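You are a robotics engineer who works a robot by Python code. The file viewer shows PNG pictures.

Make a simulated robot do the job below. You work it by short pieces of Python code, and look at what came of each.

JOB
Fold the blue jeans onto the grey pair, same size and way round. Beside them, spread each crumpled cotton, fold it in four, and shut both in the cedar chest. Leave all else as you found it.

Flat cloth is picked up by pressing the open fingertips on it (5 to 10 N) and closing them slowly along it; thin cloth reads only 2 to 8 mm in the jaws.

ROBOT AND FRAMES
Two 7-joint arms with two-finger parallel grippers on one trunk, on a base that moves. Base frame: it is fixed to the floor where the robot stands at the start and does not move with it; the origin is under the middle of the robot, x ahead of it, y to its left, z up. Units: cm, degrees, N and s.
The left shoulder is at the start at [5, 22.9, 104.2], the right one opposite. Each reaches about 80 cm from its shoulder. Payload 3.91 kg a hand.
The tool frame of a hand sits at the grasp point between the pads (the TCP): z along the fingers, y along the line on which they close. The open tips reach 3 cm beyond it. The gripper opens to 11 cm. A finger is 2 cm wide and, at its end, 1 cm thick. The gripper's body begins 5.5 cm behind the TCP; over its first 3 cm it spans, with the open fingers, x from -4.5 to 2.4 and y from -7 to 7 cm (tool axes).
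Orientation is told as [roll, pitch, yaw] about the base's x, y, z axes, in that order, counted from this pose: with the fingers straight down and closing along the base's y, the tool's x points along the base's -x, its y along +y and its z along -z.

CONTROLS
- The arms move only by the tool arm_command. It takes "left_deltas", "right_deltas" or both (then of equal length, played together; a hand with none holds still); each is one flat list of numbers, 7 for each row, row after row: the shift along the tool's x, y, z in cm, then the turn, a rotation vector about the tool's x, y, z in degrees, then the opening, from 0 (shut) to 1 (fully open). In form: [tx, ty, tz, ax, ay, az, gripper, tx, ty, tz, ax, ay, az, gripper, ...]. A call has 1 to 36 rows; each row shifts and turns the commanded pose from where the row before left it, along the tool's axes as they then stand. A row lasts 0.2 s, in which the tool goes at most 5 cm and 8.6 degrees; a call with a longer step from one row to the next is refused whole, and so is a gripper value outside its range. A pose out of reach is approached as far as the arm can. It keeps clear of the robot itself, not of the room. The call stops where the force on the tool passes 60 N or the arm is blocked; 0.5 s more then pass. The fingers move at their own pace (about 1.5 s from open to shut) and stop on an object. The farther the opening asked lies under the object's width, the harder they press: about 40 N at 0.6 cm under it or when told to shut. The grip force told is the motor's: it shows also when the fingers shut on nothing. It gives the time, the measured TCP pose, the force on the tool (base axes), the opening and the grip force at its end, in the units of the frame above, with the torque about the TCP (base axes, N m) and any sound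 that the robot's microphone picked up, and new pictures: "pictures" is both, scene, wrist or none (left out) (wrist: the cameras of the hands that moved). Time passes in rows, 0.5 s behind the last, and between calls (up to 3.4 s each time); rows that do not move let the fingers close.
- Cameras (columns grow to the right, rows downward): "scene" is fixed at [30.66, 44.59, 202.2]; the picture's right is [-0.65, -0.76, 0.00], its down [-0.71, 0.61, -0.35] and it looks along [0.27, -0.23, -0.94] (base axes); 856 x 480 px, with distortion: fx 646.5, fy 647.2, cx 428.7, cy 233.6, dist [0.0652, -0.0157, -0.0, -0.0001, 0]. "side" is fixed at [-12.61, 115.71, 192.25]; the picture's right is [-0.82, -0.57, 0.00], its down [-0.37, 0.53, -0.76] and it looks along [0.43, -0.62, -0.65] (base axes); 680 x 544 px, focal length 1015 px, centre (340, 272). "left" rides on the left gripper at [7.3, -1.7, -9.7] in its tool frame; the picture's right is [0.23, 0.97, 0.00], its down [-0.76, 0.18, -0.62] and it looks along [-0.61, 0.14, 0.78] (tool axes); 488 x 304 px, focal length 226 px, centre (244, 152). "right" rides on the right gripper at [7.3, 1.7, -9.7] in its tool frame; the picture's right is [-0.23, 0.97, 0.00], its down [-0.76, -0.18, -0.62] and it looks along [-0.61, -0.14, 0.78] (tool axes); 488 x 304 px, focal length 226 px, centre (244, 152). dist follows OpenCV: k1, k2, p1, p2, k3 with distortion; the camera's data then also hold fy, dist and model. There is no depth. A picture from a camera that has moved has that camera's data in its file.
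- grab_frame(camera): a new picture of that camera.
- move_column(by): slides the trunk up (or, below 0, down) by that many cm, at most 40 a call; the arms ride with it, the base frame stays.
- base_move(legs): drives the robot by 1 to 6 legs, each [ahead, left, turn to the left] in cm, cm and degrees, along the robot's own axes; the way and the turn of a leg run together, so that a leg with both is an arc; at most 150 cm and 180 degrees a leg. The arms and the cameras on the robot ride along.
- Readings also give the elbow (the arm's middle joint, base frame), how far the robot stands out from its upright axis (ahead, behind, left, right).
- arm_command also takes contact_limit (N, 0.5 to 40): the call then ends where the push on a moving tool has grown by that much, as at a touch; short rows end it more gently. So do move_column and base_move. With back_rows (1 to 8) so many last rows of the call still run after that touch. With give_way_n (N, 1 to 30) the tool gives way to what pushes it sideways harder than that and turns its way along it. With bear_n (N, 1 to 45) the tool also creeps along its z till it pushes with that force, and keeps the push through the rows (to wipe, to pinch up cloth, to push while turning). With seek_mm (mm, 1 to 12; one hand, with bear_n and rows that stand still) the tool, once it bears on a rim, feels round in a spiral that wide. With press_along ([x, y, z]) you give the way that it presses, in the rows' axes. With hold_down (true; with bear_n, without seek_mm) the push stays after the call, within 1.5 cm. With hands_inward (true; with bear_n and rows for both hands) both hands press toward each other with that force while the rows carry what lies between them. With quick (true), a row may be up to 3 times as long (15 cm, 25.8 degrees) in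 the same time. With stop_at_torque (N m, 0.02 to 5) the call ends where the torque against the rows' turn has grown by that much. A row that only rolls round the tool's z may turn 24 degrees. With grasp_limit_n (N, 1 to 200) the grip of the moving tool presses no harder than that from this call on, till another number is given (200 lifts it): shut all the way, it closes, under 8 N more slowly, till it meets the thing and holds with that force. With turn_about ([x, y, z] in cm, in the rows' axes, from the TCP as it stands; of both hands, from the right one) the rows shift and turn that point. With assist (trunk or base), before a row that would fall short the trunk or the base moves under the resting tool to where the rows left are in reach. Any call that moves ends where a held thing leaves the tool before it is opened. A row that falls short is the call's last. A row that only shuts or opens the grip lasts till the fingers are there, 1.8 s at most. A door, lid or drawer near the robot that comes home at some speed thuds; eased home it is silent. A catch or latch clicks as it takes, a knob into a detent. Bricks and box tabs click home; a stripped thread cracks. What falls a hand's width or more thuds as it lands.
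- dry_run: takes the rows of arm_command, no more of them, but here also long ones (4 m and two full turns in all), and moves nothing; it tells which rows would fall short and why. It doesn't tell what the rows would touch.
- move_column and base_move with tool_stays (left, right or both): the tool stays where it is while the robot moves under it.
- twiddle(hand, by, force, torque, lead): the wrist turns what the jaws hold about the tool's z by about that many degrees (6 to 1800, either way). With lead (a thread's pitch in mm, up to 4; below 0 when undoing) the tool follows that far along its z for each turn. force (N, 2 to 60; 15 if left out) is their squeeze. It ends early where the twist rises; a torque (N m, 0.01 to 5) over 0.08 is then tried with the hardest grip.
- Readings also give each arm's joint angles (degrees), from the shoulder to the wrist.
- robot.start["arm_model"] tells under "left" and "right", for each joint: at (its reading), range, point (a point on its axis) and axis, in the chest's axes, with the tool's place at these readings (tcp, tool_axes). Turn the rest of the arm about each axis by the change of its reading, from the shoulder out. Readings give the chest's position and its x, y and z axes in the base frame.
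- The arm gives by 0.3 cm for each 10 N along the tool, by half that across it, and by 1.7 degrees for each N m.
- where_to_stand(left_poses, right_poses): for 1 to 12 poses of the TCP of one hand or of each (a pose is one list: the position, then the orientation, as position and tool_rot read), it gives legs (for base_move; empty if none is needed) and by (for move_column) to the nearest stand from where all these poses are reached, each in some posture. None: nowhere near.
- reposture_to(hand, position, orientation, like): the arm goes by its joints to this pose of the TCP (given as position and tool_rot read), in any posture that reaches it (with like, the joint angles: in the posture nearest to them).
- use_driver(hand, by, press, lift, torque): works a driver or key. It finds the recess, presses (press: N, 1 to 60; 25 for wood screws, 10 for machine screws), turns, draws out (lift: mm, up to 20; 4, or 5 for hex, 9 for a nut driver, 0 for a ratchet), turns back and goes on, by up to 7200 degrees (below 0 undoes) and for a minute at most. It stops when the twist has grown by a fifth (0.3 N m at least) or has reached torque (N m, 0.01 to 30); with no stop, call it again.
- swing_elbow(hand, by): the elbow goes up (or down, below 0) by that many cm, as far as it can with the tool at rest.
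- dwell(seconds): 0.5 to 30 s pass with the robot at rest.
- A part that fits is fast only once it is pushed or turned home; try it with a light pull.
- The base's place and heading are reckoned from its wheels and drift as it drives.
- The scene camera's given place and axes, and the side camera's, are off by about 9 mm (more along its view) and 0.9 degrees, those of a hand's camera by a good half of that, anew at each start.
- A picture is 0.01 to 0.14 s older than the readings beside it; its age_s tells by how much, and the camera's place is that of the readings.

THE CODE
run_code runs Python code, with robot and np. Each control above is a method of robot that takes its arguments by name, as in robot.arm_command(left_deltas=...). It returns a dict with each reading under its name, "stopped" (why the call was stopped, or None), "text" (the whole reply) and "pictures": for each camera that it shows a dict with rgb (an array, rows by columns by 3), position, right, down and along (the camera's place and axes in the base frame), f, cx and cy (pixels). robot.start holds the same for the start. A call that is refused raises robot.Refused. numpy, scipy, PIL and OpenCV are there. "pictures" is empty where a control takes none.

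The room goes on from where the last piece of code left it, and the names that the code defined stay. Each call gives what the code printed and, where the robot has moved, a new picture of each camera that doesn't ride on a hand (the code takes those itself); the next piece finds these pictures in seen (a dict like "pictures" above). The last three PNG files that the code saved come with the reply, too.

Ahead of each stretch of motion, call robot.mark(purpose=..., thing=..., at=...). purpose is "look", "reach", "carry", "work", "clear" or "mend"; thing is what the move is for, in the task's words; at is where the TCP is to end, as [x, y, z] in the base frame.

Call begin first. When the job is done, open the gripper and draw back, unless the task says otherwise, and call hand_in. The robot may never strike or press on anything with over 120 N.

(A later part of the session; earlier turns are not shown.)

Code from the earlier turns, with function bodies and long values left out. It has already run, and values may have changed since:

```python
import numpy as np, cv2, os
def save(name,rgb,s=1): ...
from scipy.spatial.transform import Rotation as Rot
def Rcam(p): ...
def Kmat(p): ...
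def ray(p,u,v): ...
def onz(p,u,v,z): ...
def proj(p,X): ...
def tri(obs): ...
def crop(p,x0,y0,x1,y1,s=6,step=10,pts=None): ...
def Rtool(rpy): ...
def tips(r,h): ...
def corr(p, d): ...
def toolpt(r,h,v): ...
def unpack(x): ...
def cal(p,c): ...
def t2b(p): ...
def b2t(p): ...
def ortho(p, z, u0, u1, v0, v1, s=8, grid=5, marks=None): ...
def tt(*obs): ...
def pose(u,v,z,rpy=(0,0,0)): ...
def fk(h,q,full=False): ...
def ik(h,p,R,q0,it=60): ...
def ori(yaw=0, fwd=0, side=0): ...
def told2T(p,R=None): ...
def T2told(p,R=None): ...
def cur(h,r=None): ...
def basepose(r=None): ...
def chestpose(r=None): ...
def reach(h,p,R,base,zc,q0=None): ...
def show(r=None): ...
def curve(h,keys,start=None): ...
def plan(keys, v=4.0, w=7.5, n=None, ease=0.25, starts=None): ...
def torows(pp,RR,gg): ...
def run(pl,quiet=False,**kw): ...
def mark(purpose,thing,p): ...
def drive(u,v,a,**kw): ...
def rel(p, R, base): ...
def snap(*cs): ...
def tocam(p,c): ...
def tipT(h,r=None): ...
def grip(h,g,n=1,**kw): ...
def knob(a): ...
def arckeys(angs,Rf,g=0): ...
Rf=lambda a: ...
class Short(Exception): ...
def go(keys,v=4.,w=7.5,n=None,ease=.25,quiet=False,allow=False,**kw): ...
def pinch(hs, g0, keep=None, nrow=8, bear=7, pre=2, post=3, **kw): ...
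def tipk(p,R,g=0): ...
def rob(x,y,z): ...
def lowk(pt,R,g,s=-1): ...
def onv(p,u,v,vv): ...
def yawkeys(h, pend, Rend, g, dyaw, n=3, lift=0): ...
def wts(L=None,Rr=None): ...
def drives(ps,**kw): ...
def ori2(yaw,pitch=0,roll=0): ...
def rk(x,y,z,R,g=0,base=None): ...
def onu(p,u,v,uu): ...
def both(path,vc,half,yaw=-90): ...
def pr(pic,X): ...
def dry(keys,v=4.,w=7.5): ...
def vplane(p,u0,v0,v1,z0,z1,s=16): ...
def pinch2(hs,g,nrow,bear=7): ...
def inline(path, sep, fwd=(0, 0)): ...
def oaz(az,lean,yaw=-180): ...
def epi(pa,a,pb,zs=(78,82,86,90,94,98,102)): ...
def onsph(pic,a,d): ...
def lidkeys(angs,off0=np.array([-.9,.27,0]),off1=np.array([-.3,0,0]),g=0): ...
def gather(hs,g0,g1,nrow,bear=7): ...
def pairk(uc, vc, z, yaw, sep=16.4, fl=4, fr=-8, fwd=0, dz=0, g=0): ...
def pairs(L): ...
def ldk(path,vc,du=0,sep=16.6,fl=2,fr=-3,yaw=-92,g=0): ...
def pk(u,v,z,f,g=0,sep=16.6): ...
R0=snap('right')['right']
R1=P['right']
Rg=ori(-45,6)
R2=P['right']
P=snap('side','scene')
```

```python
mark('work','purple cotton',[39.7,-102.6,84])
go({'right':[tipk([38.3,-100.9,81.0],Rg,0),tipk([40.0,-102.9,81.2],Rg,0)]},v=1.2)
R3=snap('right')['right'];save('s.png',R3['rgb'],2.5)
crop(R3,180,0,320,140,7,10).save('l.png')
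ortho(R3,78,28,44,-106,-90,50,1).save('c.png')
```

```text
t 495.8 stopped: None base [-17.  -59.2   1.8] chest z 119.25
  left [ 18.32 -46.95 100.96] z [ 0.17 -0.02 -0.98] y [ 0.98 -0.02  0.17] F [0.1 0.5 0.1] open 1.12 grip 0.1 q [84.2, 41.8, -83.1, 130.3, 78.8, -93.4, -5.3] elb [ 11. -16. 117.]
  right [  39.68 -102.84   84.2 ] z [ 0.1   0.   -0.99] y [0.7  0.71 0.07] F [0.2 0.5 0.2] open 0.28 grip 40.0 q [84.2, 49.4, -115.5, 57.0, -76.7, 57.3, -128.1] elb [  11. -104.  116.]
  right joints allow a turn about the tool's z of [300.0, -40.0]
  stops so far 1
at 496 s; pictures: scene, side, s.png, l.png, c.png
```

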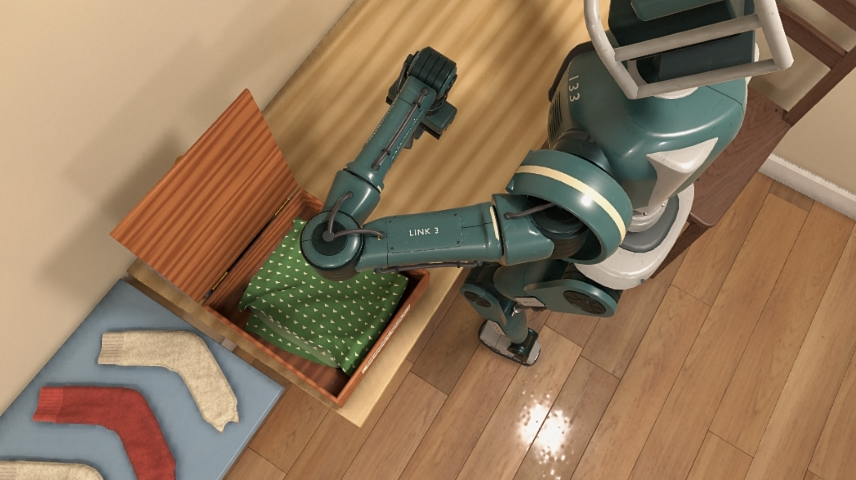

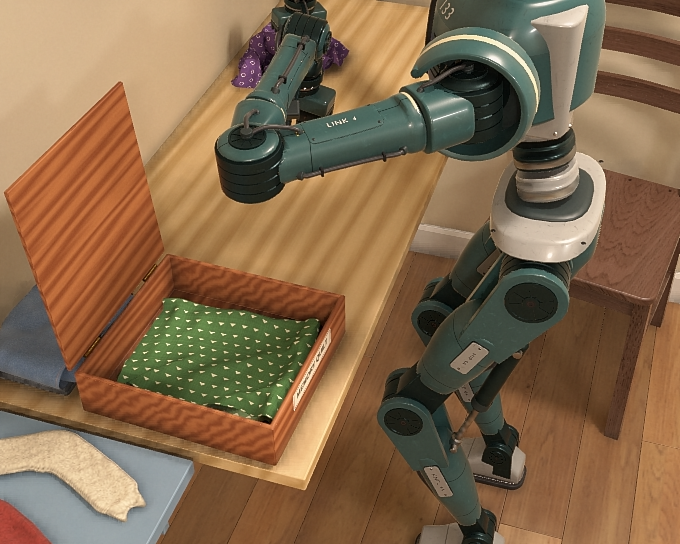

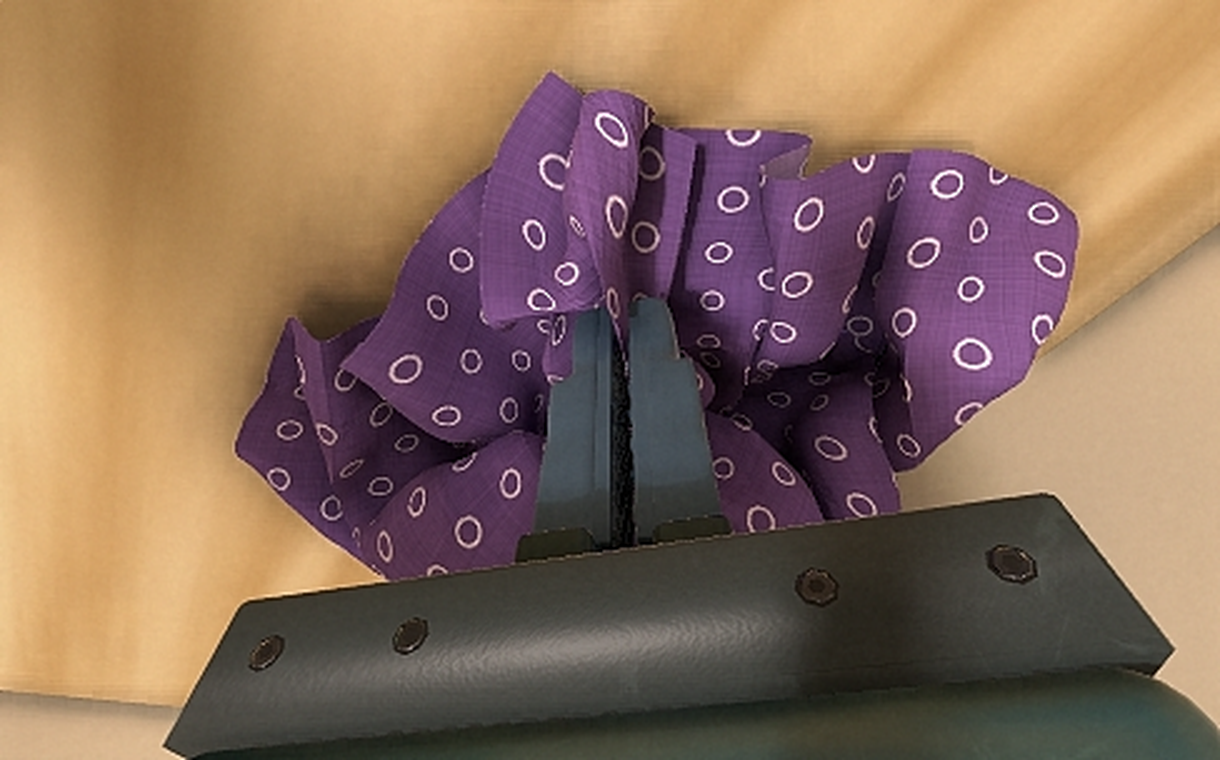

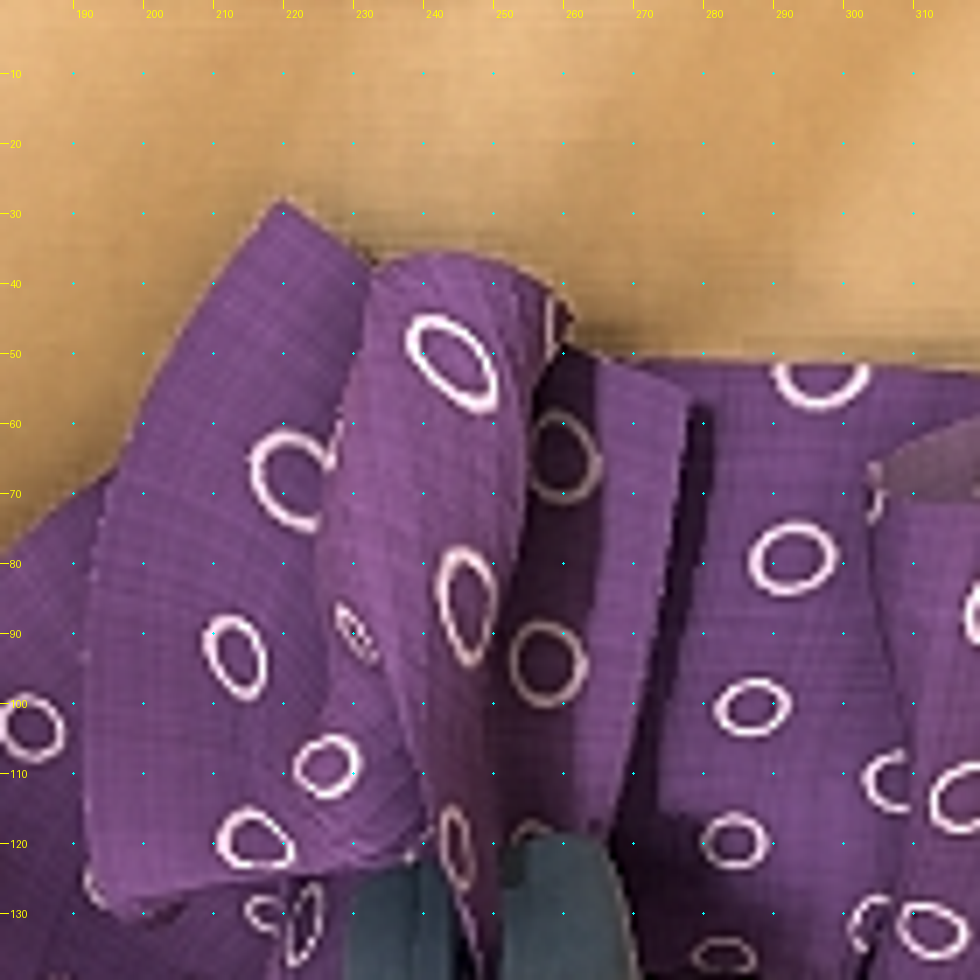

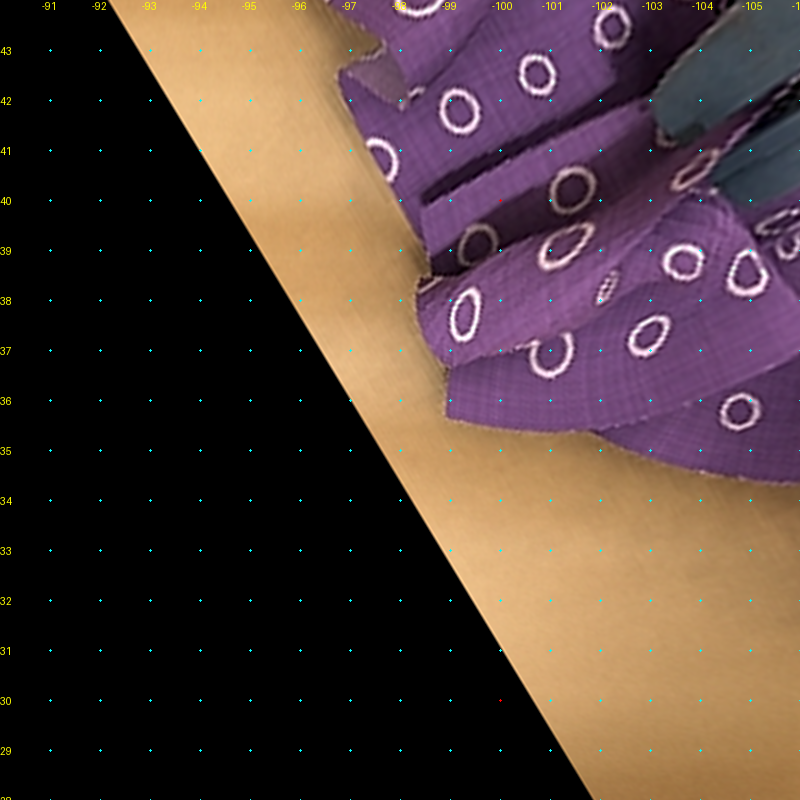

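```python
d=np.array([-1,1,0])/2**.5
print([ (z,b2t(onz(R3,244,52,z)).round(1).tolist(), round(float((onz(R3,244,52,z)-R3['position'])@R3['along']),1)) for z in (80,82,83,84,85)])
mark('reach','purple cotton',[32,-94.6,81.6])
p0=np.array([35.6,-98.2,79.0])
go({'right':[tipk([38.2,-101,81.6],Rg,0),tipk(p0+[.4,-.4,.9],Rg,0),tipk(p0,Rg,0)]},v=1.5,quiet=True)
grip('right',.3,n=1)
R4=snap('right')['right'];save('s.png',R4['rgb'],2.5)
ortho(R4,78,26,42,-104,-88,50,1).save('c.png')
```

```text
[(80, [37.2, -98.9, 80.0], 12.9), (82, [36.7, -98.4, 82.0], 11.0), (83, [36.5, -98.2, 83.0], 10.0), (84, [36.2, -98.0, 84.0], 9.1), (85, [36.0, -97.7, 85.0], 8.1)]
t 499.4 stopped: None base [-17.  -59.2   1.8] chest z 119.25
  left [ 18.32 -46.95 100.97] z [ 0.17 -0.02 -0.98] y [ 0.98 -0.02  0.17] F [0.1 0.4 0.1] open 1.12 grip 0.0 q [84.2, 41.8, -83.1, 130.3, 78.9, -93.4, -5.3] elb [ 11. -16. 117.]
  right [ 35.38 -98.21  82.41] z [ 0.11 -0.   -0.99] y [0.71 0.7  0.08] F [ 0.4 -0.1  0.1] open 3.28 grip 0.1 q [86.1, 54.4, -119.2, 76.1, -87.1, 52.1, -110.8] elb [   9. -106.  117.]
  left_mean force [0.06, 0.35, 0.1]
  right_mean force [0.58, 0.02, 0.65]
  right joints allow a turn about the tool's z of [280.0, -60.0]
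  stops so far 1
at 499 s; pictures: scene, side, s.png, c.png
```

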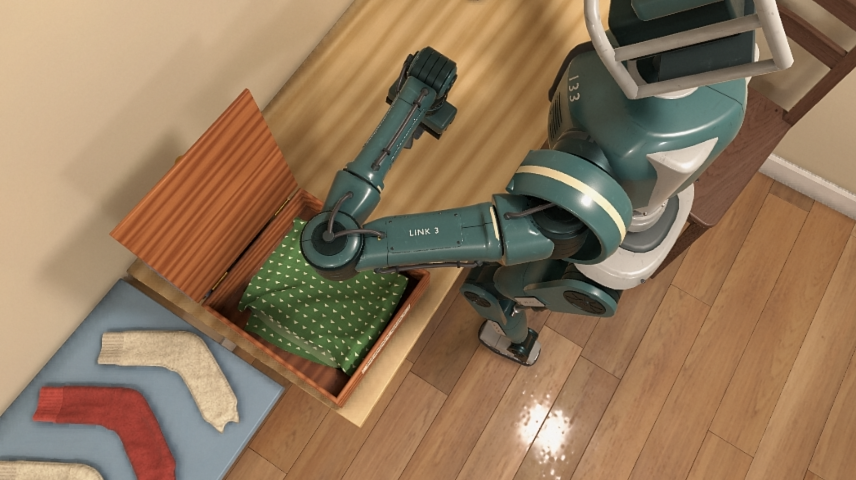

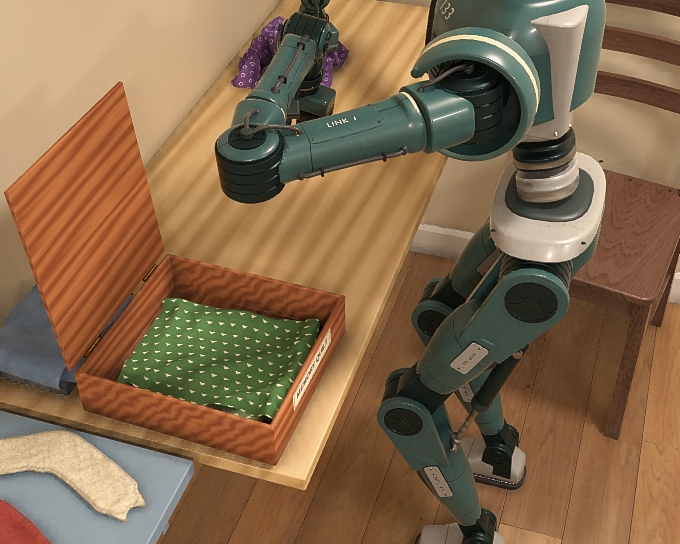

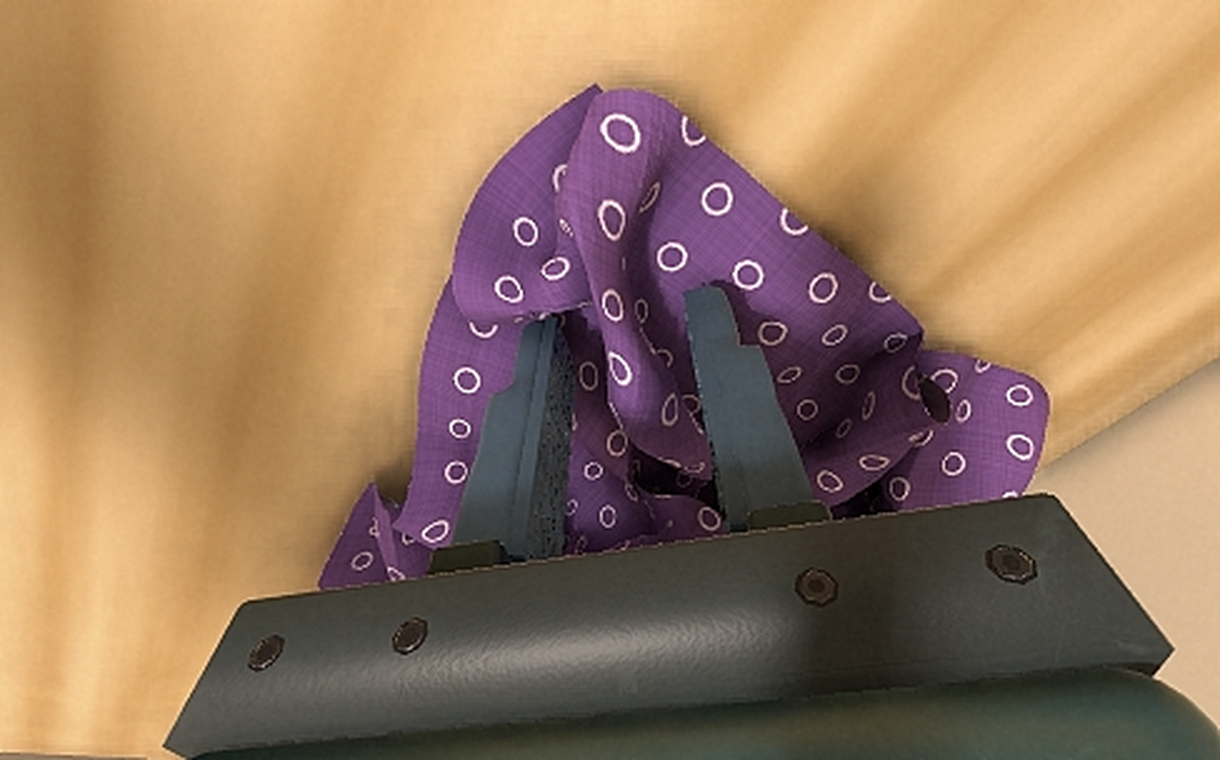

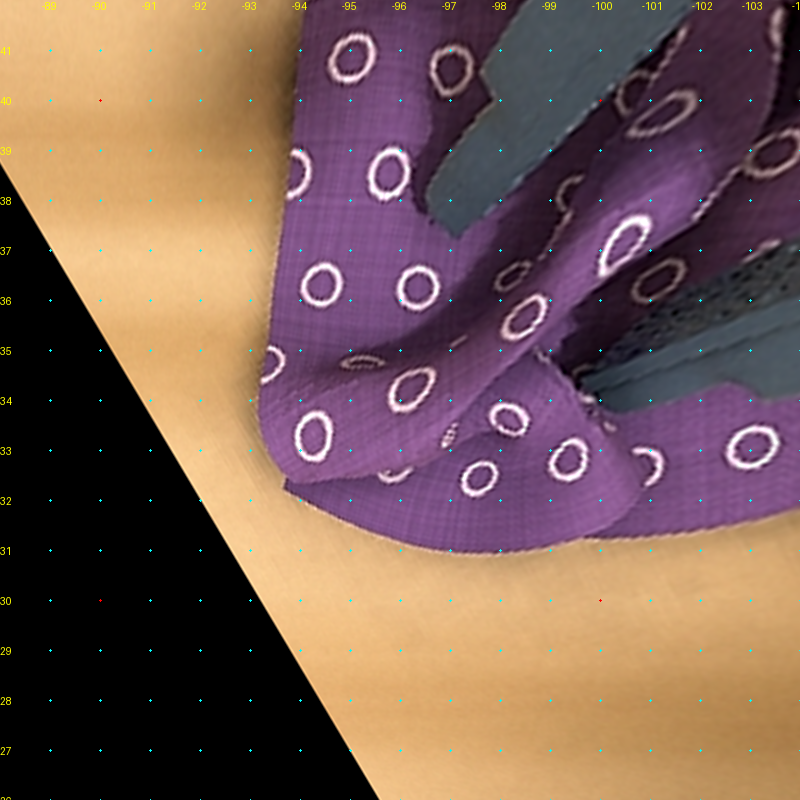

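```python
Rg2=ori(-52,4)
go({'right':[tipk([35.0,-97.4,82.2],Rg,.34),tipk([33.3,-94.8,82.2],Rg2,.36),tipk([33.0,-94.3,80.5],Rg2,.36),tipk([33.0,-94.3,78.85],Rg2,.36)]},v=1.8,quiet=True)
R5=snap('right')['right'];save('l.png',R5['rgb'],2)
grip('right',0,n=1)
R4=snap('right')['right'];save('s.png',R4['rgb'],2.5)
```

```text
t 506.9 stopped: None base [-17.  -59.2   1.8] chest z 119.25
  left [ 18.31 -46.95 100.96] z [ 0.17 -0.02 -0.98] y [ 0.98 -0.02  0.17] F [0.1 0.2 0.2] open 1.12 grip 0.1 q [84.2, 41.8, -83.1, 130.3, 78.8, -93.4, -5.3] elb [ 11. -16. 117.]
  right [ 32.68 -94.26  81.52] z [ 0.07  0.   -1.  ] y [0.78 0.62 0.05] F [0.7 0.5 2.7] open 0.28 grip 7.0 q [85.8, 54.0, -119.6, 83.6, -91.1, 53.5, -95.6] elb [   9. -105.  117.]
  left_mean force [0.09, 0.33, 0.12]
  right_mean force [0.46, 0.64, 2.09]
  right joints allow a turn about the tool's z of [260.0, -70.0]
  stops so far 1
at 507 s; pictures: scene, side, l.png, s.png
```

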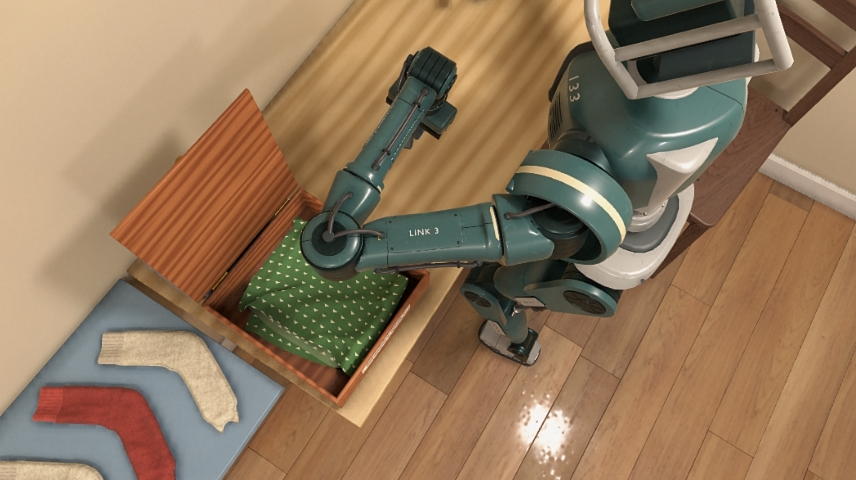

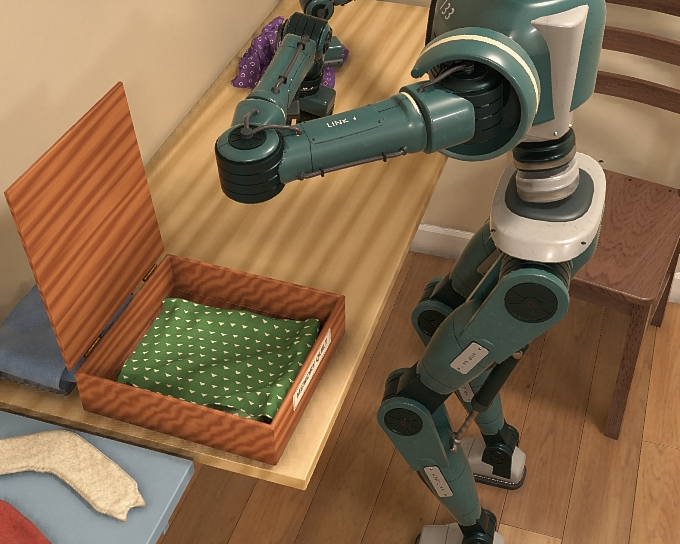

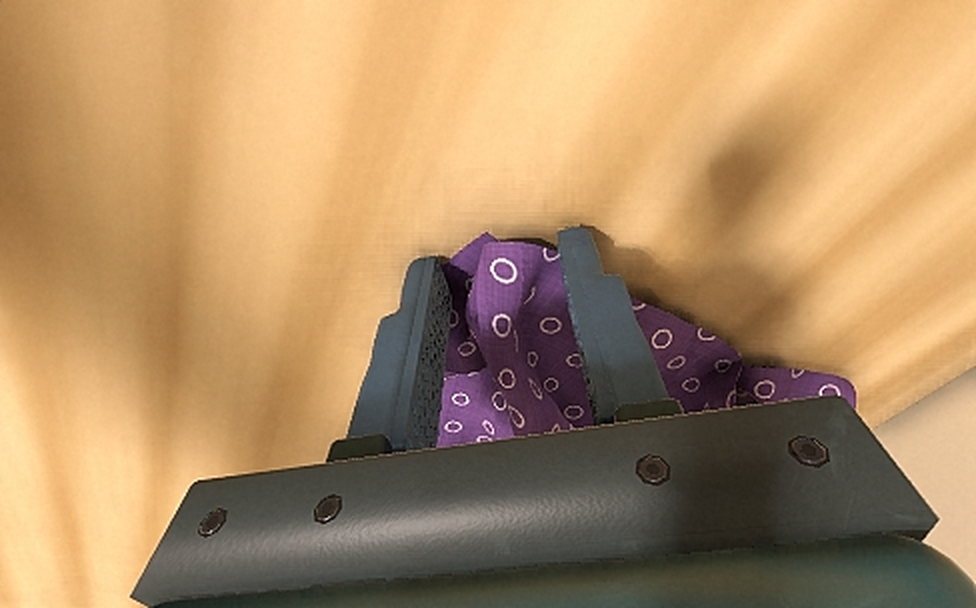

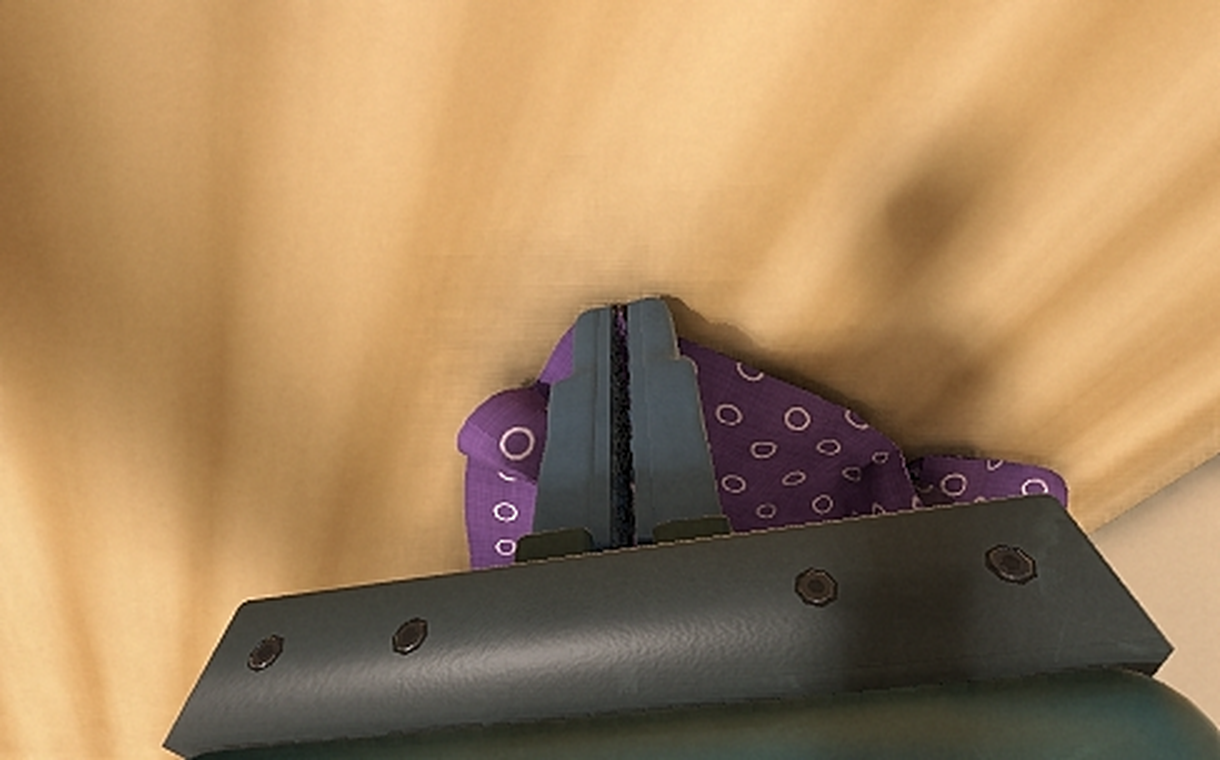

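```python
mark('work','purple cotton',[23,-66,142.5])
go({'right':[tipk([32.6,-93.6,86],ori(-48,6),0)]},v=2)
R4=snap('right')['right'];save('s.png',R4['rgb'],2)
```

```text
t 508.4 stopped: None base [-17.  -59.2   1.8] chest z 119.2
  left [ 18.33 -46.94 100.97] z [ 0.17 -0.02 -0.98] y [ 0.98 -0.02  0.17] F [0.1 0.3 0.1] open 1.12 grip 0.1 q [84.3, 41.8, -83.0, 130.3, 79.0, -93.4, -5.3] elb [ 11. -16. 117.]
  right [ 32.34 -93.61  88.94] z [ 0.1  0.  -1. ] y [0.74 0.66 0.07] F [0.5 0.4 0.3] open 0.28 grip 7.2 q [96.2, 59.3, -119.4, 93.6, -91.8, 61.2, -95.2] elb [   7. -107.  120.]
  right joints allow a turn about the tool's z of [260.0, -70.0]
  stops so far 1
at 509 s; pictures: scene, side, s.png
```

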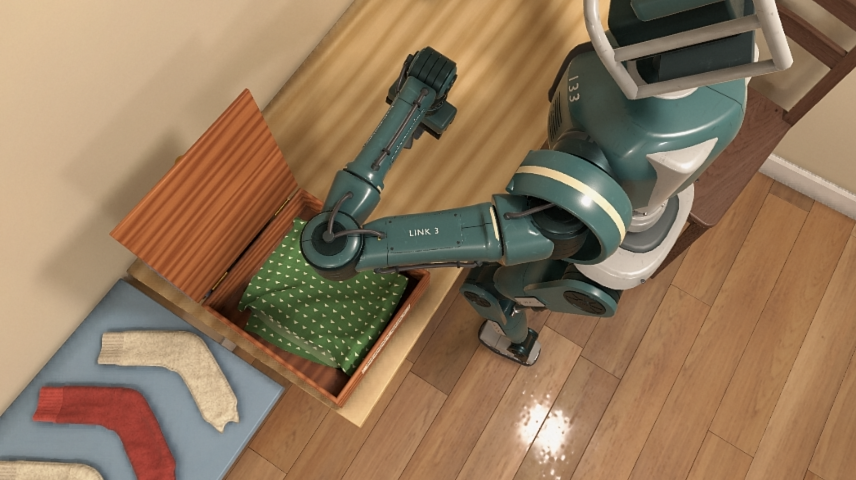

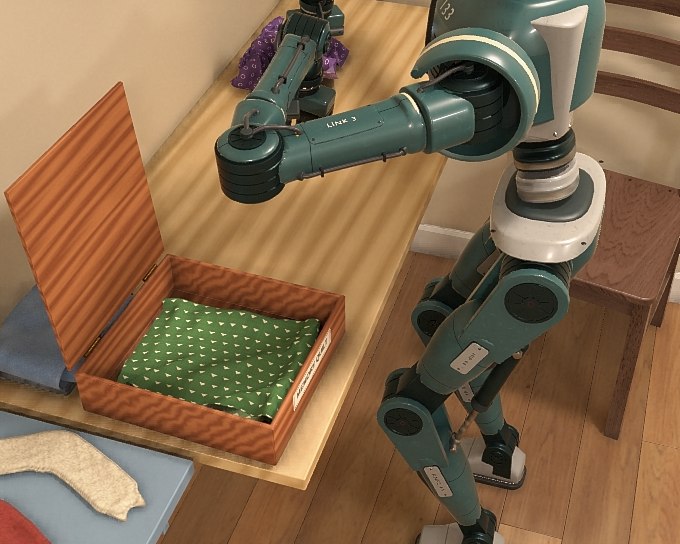

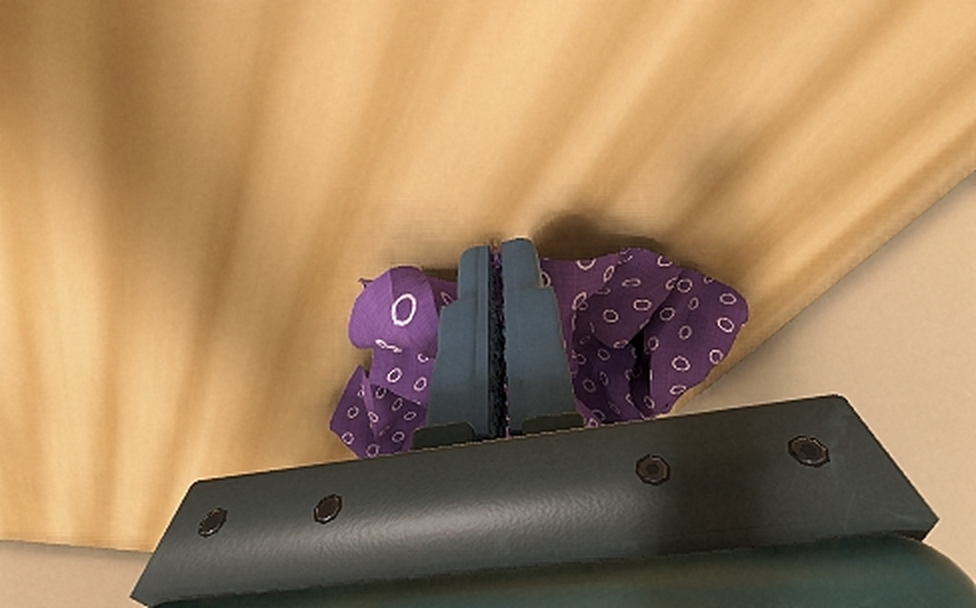

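```python
KR=[tipk([31,-88,103],ori(-35,14),0),tipk([27,-77,123],ori(-18,28),0),tipk([25,-69,136],ori(-5,38),0),tipk([24.5,-67,140],ori(0,42),0)]
KL=[tipk([19,-45,99],ori(-92,8,-12),.2),tipk([20,-44,99],oaz(-90,35,-180)@Rot.from_euler('z',0,degrees=True).as_matrix(),.3)]
print(cur('left')[1].round(2));print(oaz(-90,0).round(2));print(oaz(-90,70).round(2));print(oaz(-60,70).round(2))
for az,le in ((-90,70),(-60,70),(-45,70),(-30,70)):
    for yw in (-180,0):
        print(az,le,yw,reach('left',[20,-46,98],oaz(az,le,yw),basepose(),119.2))
dry({'right':KR})
```

```text
[[ 0.02  0.98  0.17]
 [ 1.   -0.02 -0.02]
 [-0.02  0.17 -0.98]]
[[ 0. -1.  0.]
 [-1. -0.  0.]
 [ 0.  0. -1.]]
[[ 0.   -1.    0.  ]
 [-0.34 -0.   -0.94]
 [ 0.94  0.   -0.34]]
[[ 0.17 -0.87  0.47]
 [-0.3  -0.5  -0.81]
 [ 0.94  0.   -0.34]]
-90 70 -180 (array([ 106.,   57., -141.,  114.,   11.,   36., -126.]), 0.0, array([  4., -10., 123.]))
-90 70 0 (array([ 46.,  65., -65., 114., 137., -45., -81.]), 0.0, array([ -2.,  -9., 109.]))
-60 70 -180 (array([  73.,   73., -106.,  132.,  -22.,   -2.,  -93.]), 0.02, array([ -4.,  -7., 116.]))
-60 70 0 (array([ 49.,  74., -80., 132.,  71.,  -6., -10.]), 0.02, array([ -5.,  -7., 113.]))
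-45 70 -180 (array([  88.,   68., -127.,  139.,  -33.,  -29.,  -77.]), 0.01, array([ -1.,  -8., 118.]))
-45 70 0 (array([ 28.,  70., -62., 139.,   3., -23.,  56.]), 0.0, array([ -7.,  -7., 109.]))
-30 70 -180 (array([  96.,   54., -141.,  142.,  -32.,  -59.,  -66.]), 0.84, array([  6., -11., 120.]))
-30 70 0 (array([ 29.,  64., -68., 142., -16., -44.,  72.]), 0.84, array([ -6.,  -9., 106.]))
21 every row is in reach
at 509 s; pictures: scene, side
```

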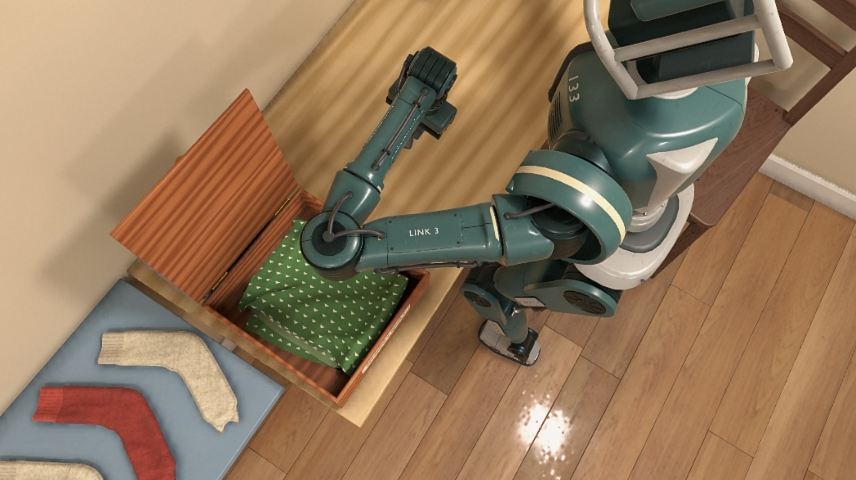

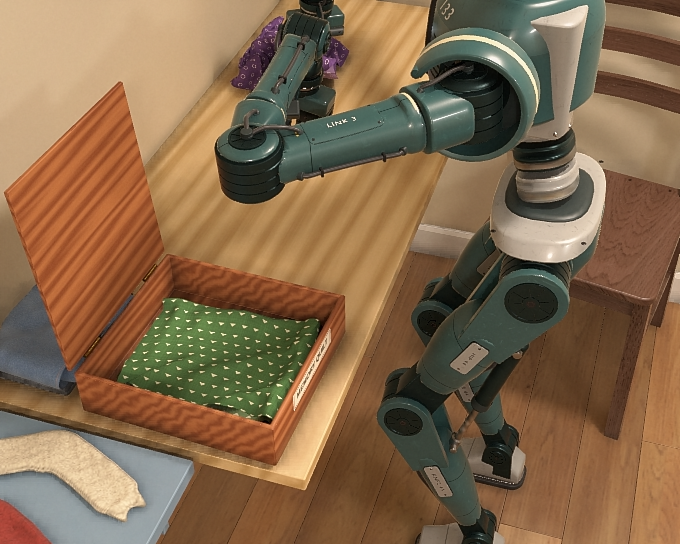

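```python
KL=[tipk([19,-46,99],ori(-90,7,-14),.15),tipk([20,-45.5,99.5],ori(-90,4,-30),.25),tipk([20.5,-45,100],ori(-90,1,-46),.3),tipk([21,-45,100],ori(-90,0,-54),.35)]
go({'right':KR,'left':KL},v=2.8,w=5,ease=.3)
P=snap('left','right','scene','side')
L=P['left'];S=P['side'];Rc=P['right'];C=P['scene']
save('l.png',L['rgb'],2.5);save('s.png',Rc['rgb'],2)
```

```text
t 515.2 stopped: None base [-17.  -59.2   1.8] chest z 119.23
  left [ 20.98 -42.53 101.74] z [ 0.   -0.81 -0.59] y [ 1.  0. -0.] F [0.3 0.  0.5] open 3.72 grip 0.0 q [59.0, 69.7, -66.2, 116.9, 123.3, -56.0, -60.8] elb [ -2.  -7. 114.]
  right [ 22.01 -66.91 142.12] z [ 0.67 -0.   -0.74] y [-0.  1. -0.] F [ 0.7  0.3 -0.1] open 0.28 grip 6.8 q [148.1, 26.2, -86.7, 92.8, -75.6, 100.4, -110.9] elb [  4. -93. 144.]
  left joints allow a turn about the tool's z of [110.0, -240.0]
  right joints allow a turn about the tool's z of [290.0, -60.0]
  stops so far 1
at 516 s; pictures: scene, side, l.png, s.png
```

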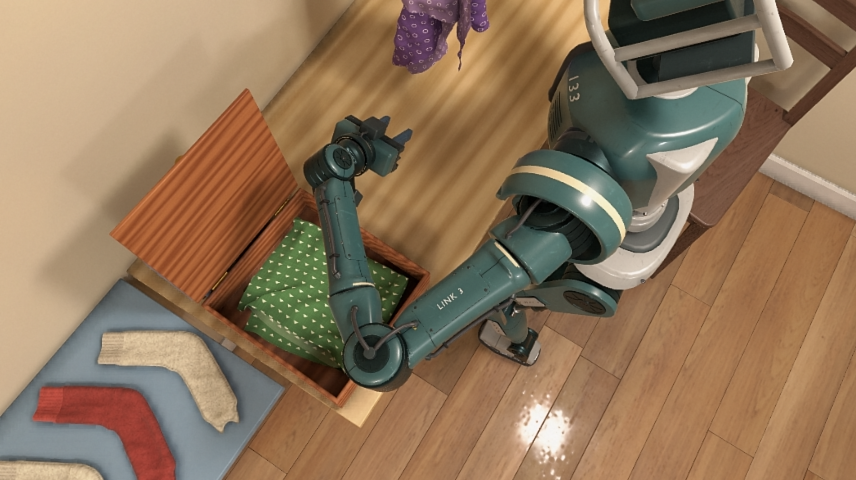

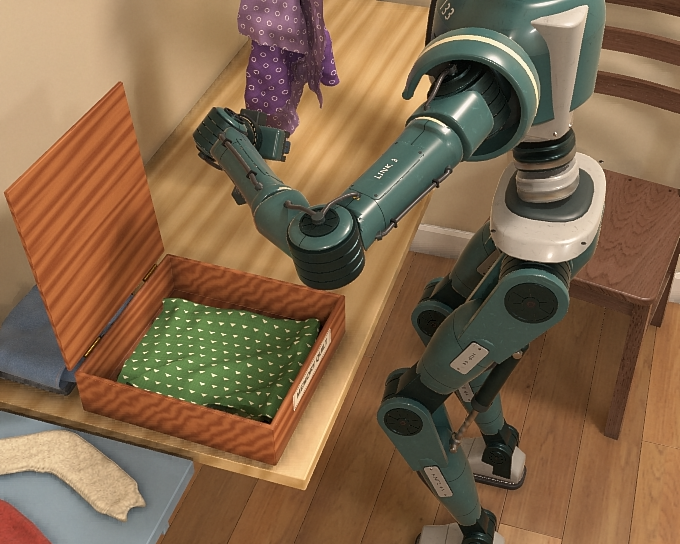

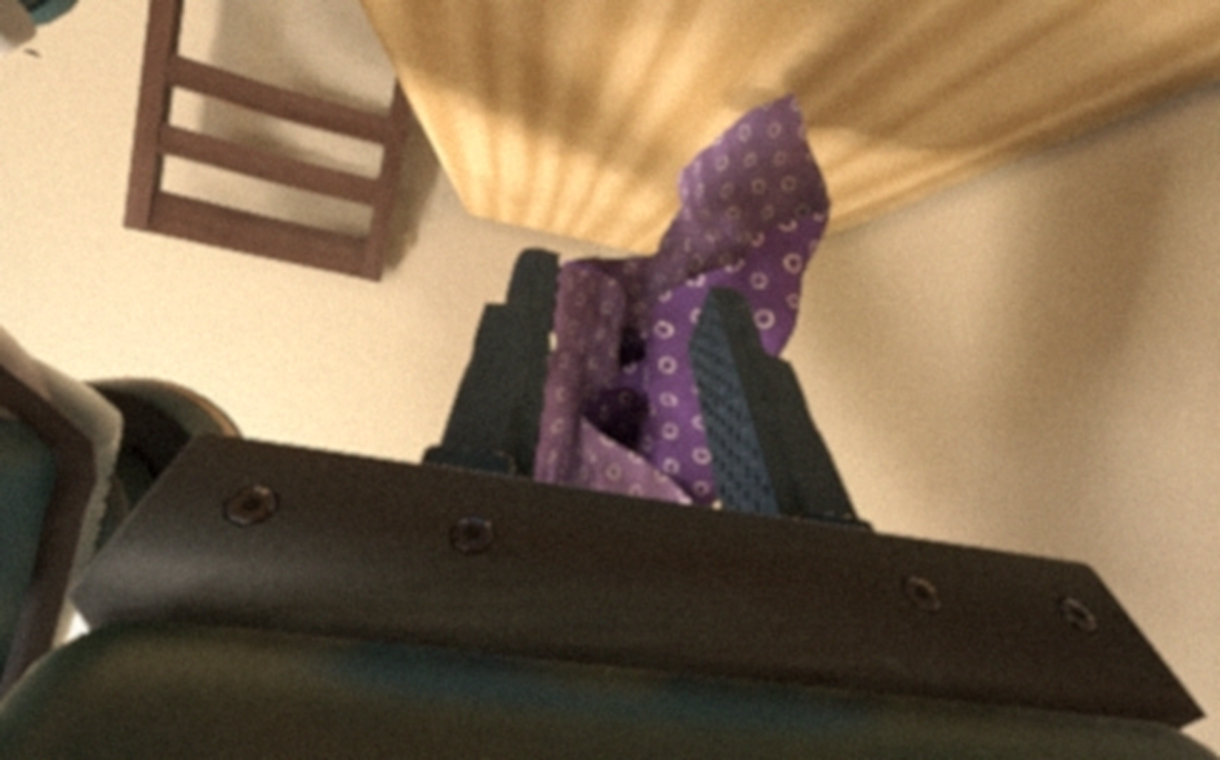

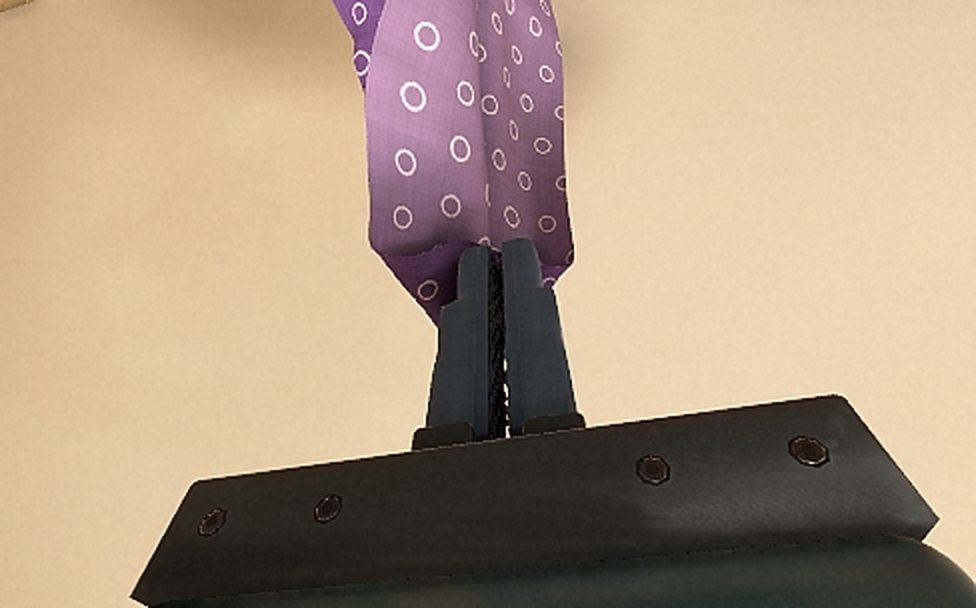

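```python
crop(S,225,0,355,150,7,10).save('c.png')
crop(C,380,0,500,90,9,10).save('s.png')
crop(L,200,20,345,210,5,10).save('l.png')
```

```text
at 516 s; pictures: c.png, s.png, l.png
```

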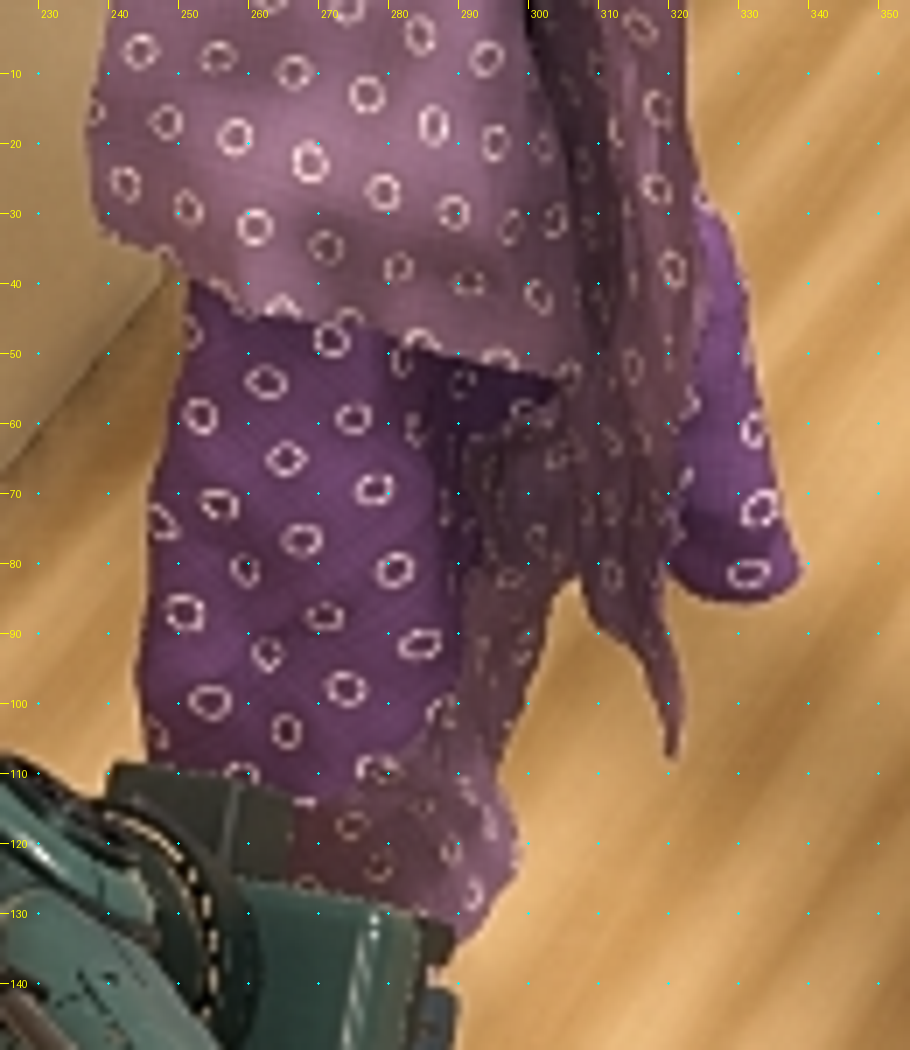

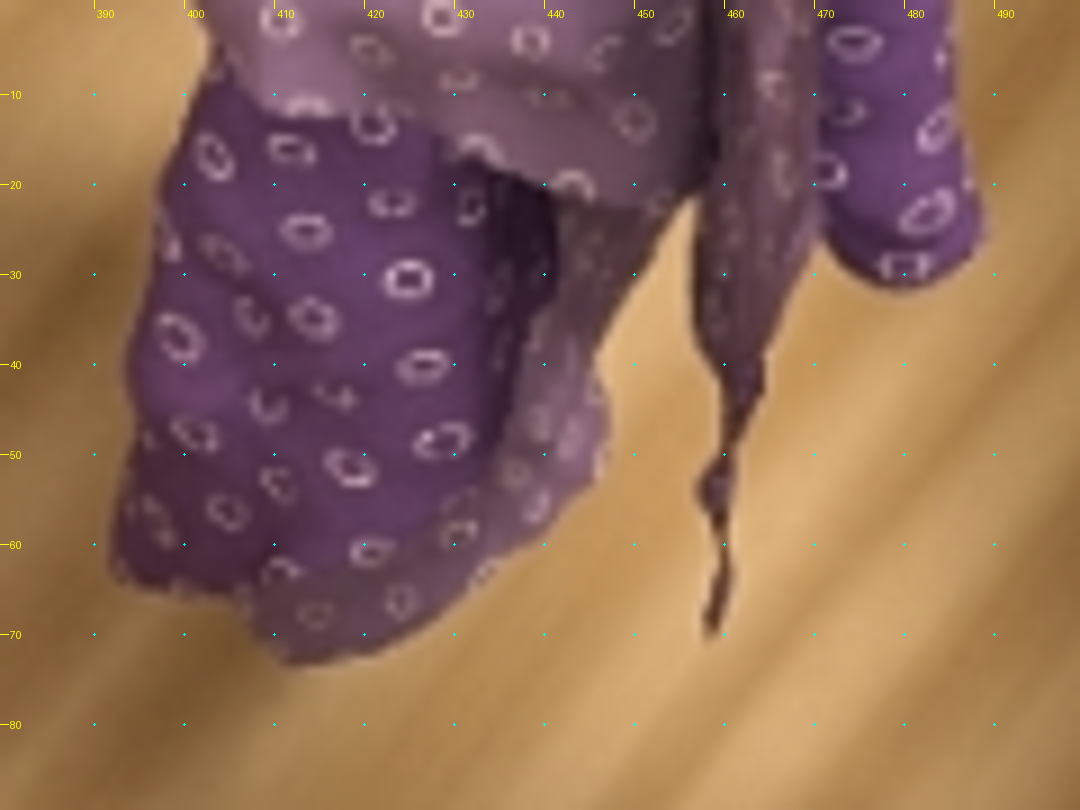

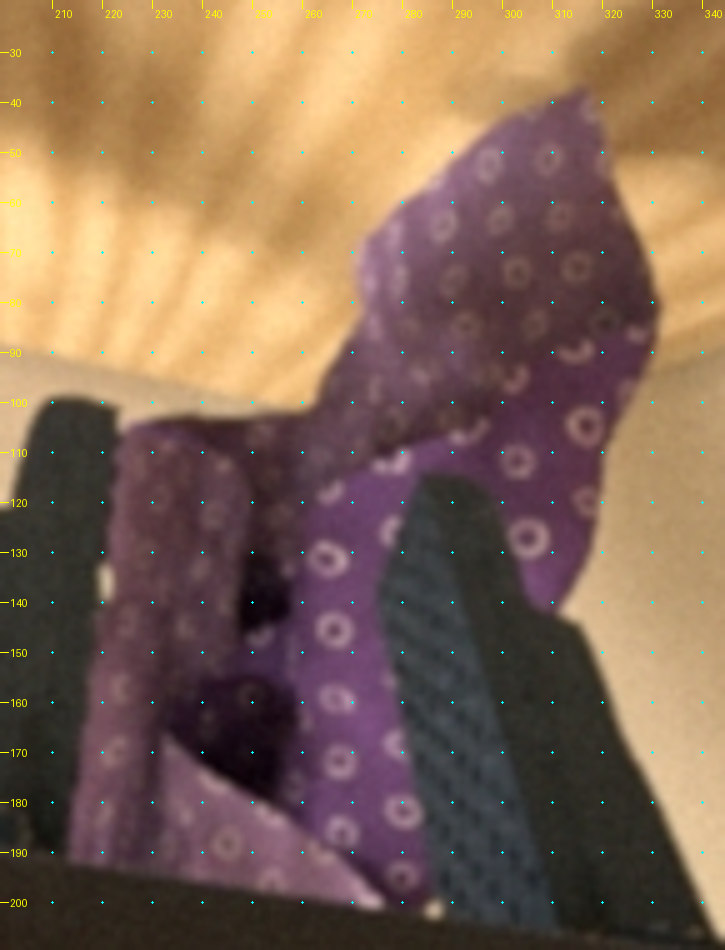

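```python
print('tail',tt((S,320.5,108),(C,458.5,70.5)))
print('flapL',tt((S,238,32),(C,403,5)), tt((S,265,44),(C,413,11.5)), tt((S,284.5,49),(C,432.5,16.5)))
print('flapR',tt((S,305,54),(L,232.5,167)),tt((S,305,54),(C,453,22)))
print('bell',tt((S,331,81.5),(C,480,29)))
print('low',epi(L,(317,37),C,zs=(78,80,82,84,86)))
print('lowfold',tt((L,331,82),(C,392,62)))
print(tipT('right').mean(0))
for X in ([18.5,-62,95],[24,-65,80]): print(pr(L,X))
P2=snap('left','scene','side')
print(np.abs(P2['side']['rgb'][:150,225:355].astype(int)-S['rgb'][:150,225:355]).mean())
```

```text
tail (array([ 19. , -63.9,  96.4]), [0.04, 0.04])
flapL (array([ 31.1, -61.1, 110.4]), [1.39, 1.39]) (array([ 28.4, -62.7, 108.2]), [0.03, 0.03]) (array([ 25.7, -64.8, 106.6]), [0.01, 0.01])
flapR (array([ 22.7, -66.5, 105.2]), [0.1, 0.1]) (array([ 22.6, -66.9, 105. ]), [0.09, 0.09])
bell (array([ 20.8, -75.3,  95.1]), [0.04, 0.04])
low [(78, [35.2, -73.1, 78.0], [413.0, 56.0]), (80, [33.8, -69.5, 80.0], [410.0, 65.0]), (82, [32.4, -65.9, 82.0], [406.0, 74.0]), (84, [31.0, -62.3, 84.0], [403.0, 84.0]), (86, [29.6, -58.7, 86.0], [399.0, 94.0])]
lowfold (array([ 33.9, -62.2,  89.9]), [0.46, 0.46])
[ 24.02962019 -66.90856875 139.90113713]
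[218.78342172  92.13424905]
[271.47828876   7.18605165]
0.973008547008547
at 516 s; pictures: none, as the robot has not moved
```

```python
mark('reach','purple cotton corner',[23,-45,107])
KR=[tipk([24.3,-69,138.5],oaz(28,42,0),0),tipk([24,-71,137],oaz(56,42,0),0)]
KL=[tipk([22,-46,103],ori(-90,0,-58),.45),tipk([23,-47,106],ori(-90,0,-62),.55)]
print(dry({'right':KR,'left':KL})['text'])
go({'right':KR,'left':KL},v=2,w=4,ease=.4)
P=snap('left','right','scene','side')
L=P['left'];S=P['side'];Rc=P['right'];C=P['scene']
save('l.png',L['rgb'],2.5);crop(S,225,0,355,150,7,10).save('c.png');crop(C,390,0,510,90,9,10).save('s.png')
```

```text
10 every row is in reach
every row is in reach
t 521.6 stopped: None base [-17.  -59.2   1.8] chest z 119.26
  left [ 22.96 -44.35 107.44] z [ 0.   -0.88 -0.47] y [ 1. -0.  0.] F [0.4 0.1 0.2] open 6.12 grip 0.0 q [62.9, 66.3, -63.2, 113.7, 131.9, -56.6, -61.2] elb [ -1.  -8. 114.]
  right [ 22.88 -72.68 139.16] z [ 0.38  0.55 -0.74] y [-0.83  0.56 -0.  ] F [0.5 0.3 0.3] open 0.28 grip 6.7 q [129.0, 48.4, -72.7, 97.0, -59.2, 87.3, -170.0] elb [   6. -103.  133.]
  left joints allow a turn about the tool's z of [120.0, -260.0]
  right joints allow a turn about the tool's z of [360.0, 0.0]
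  stops so far 1
at 522 s; pictures: scene, side, l.png, c.png, s.png
```

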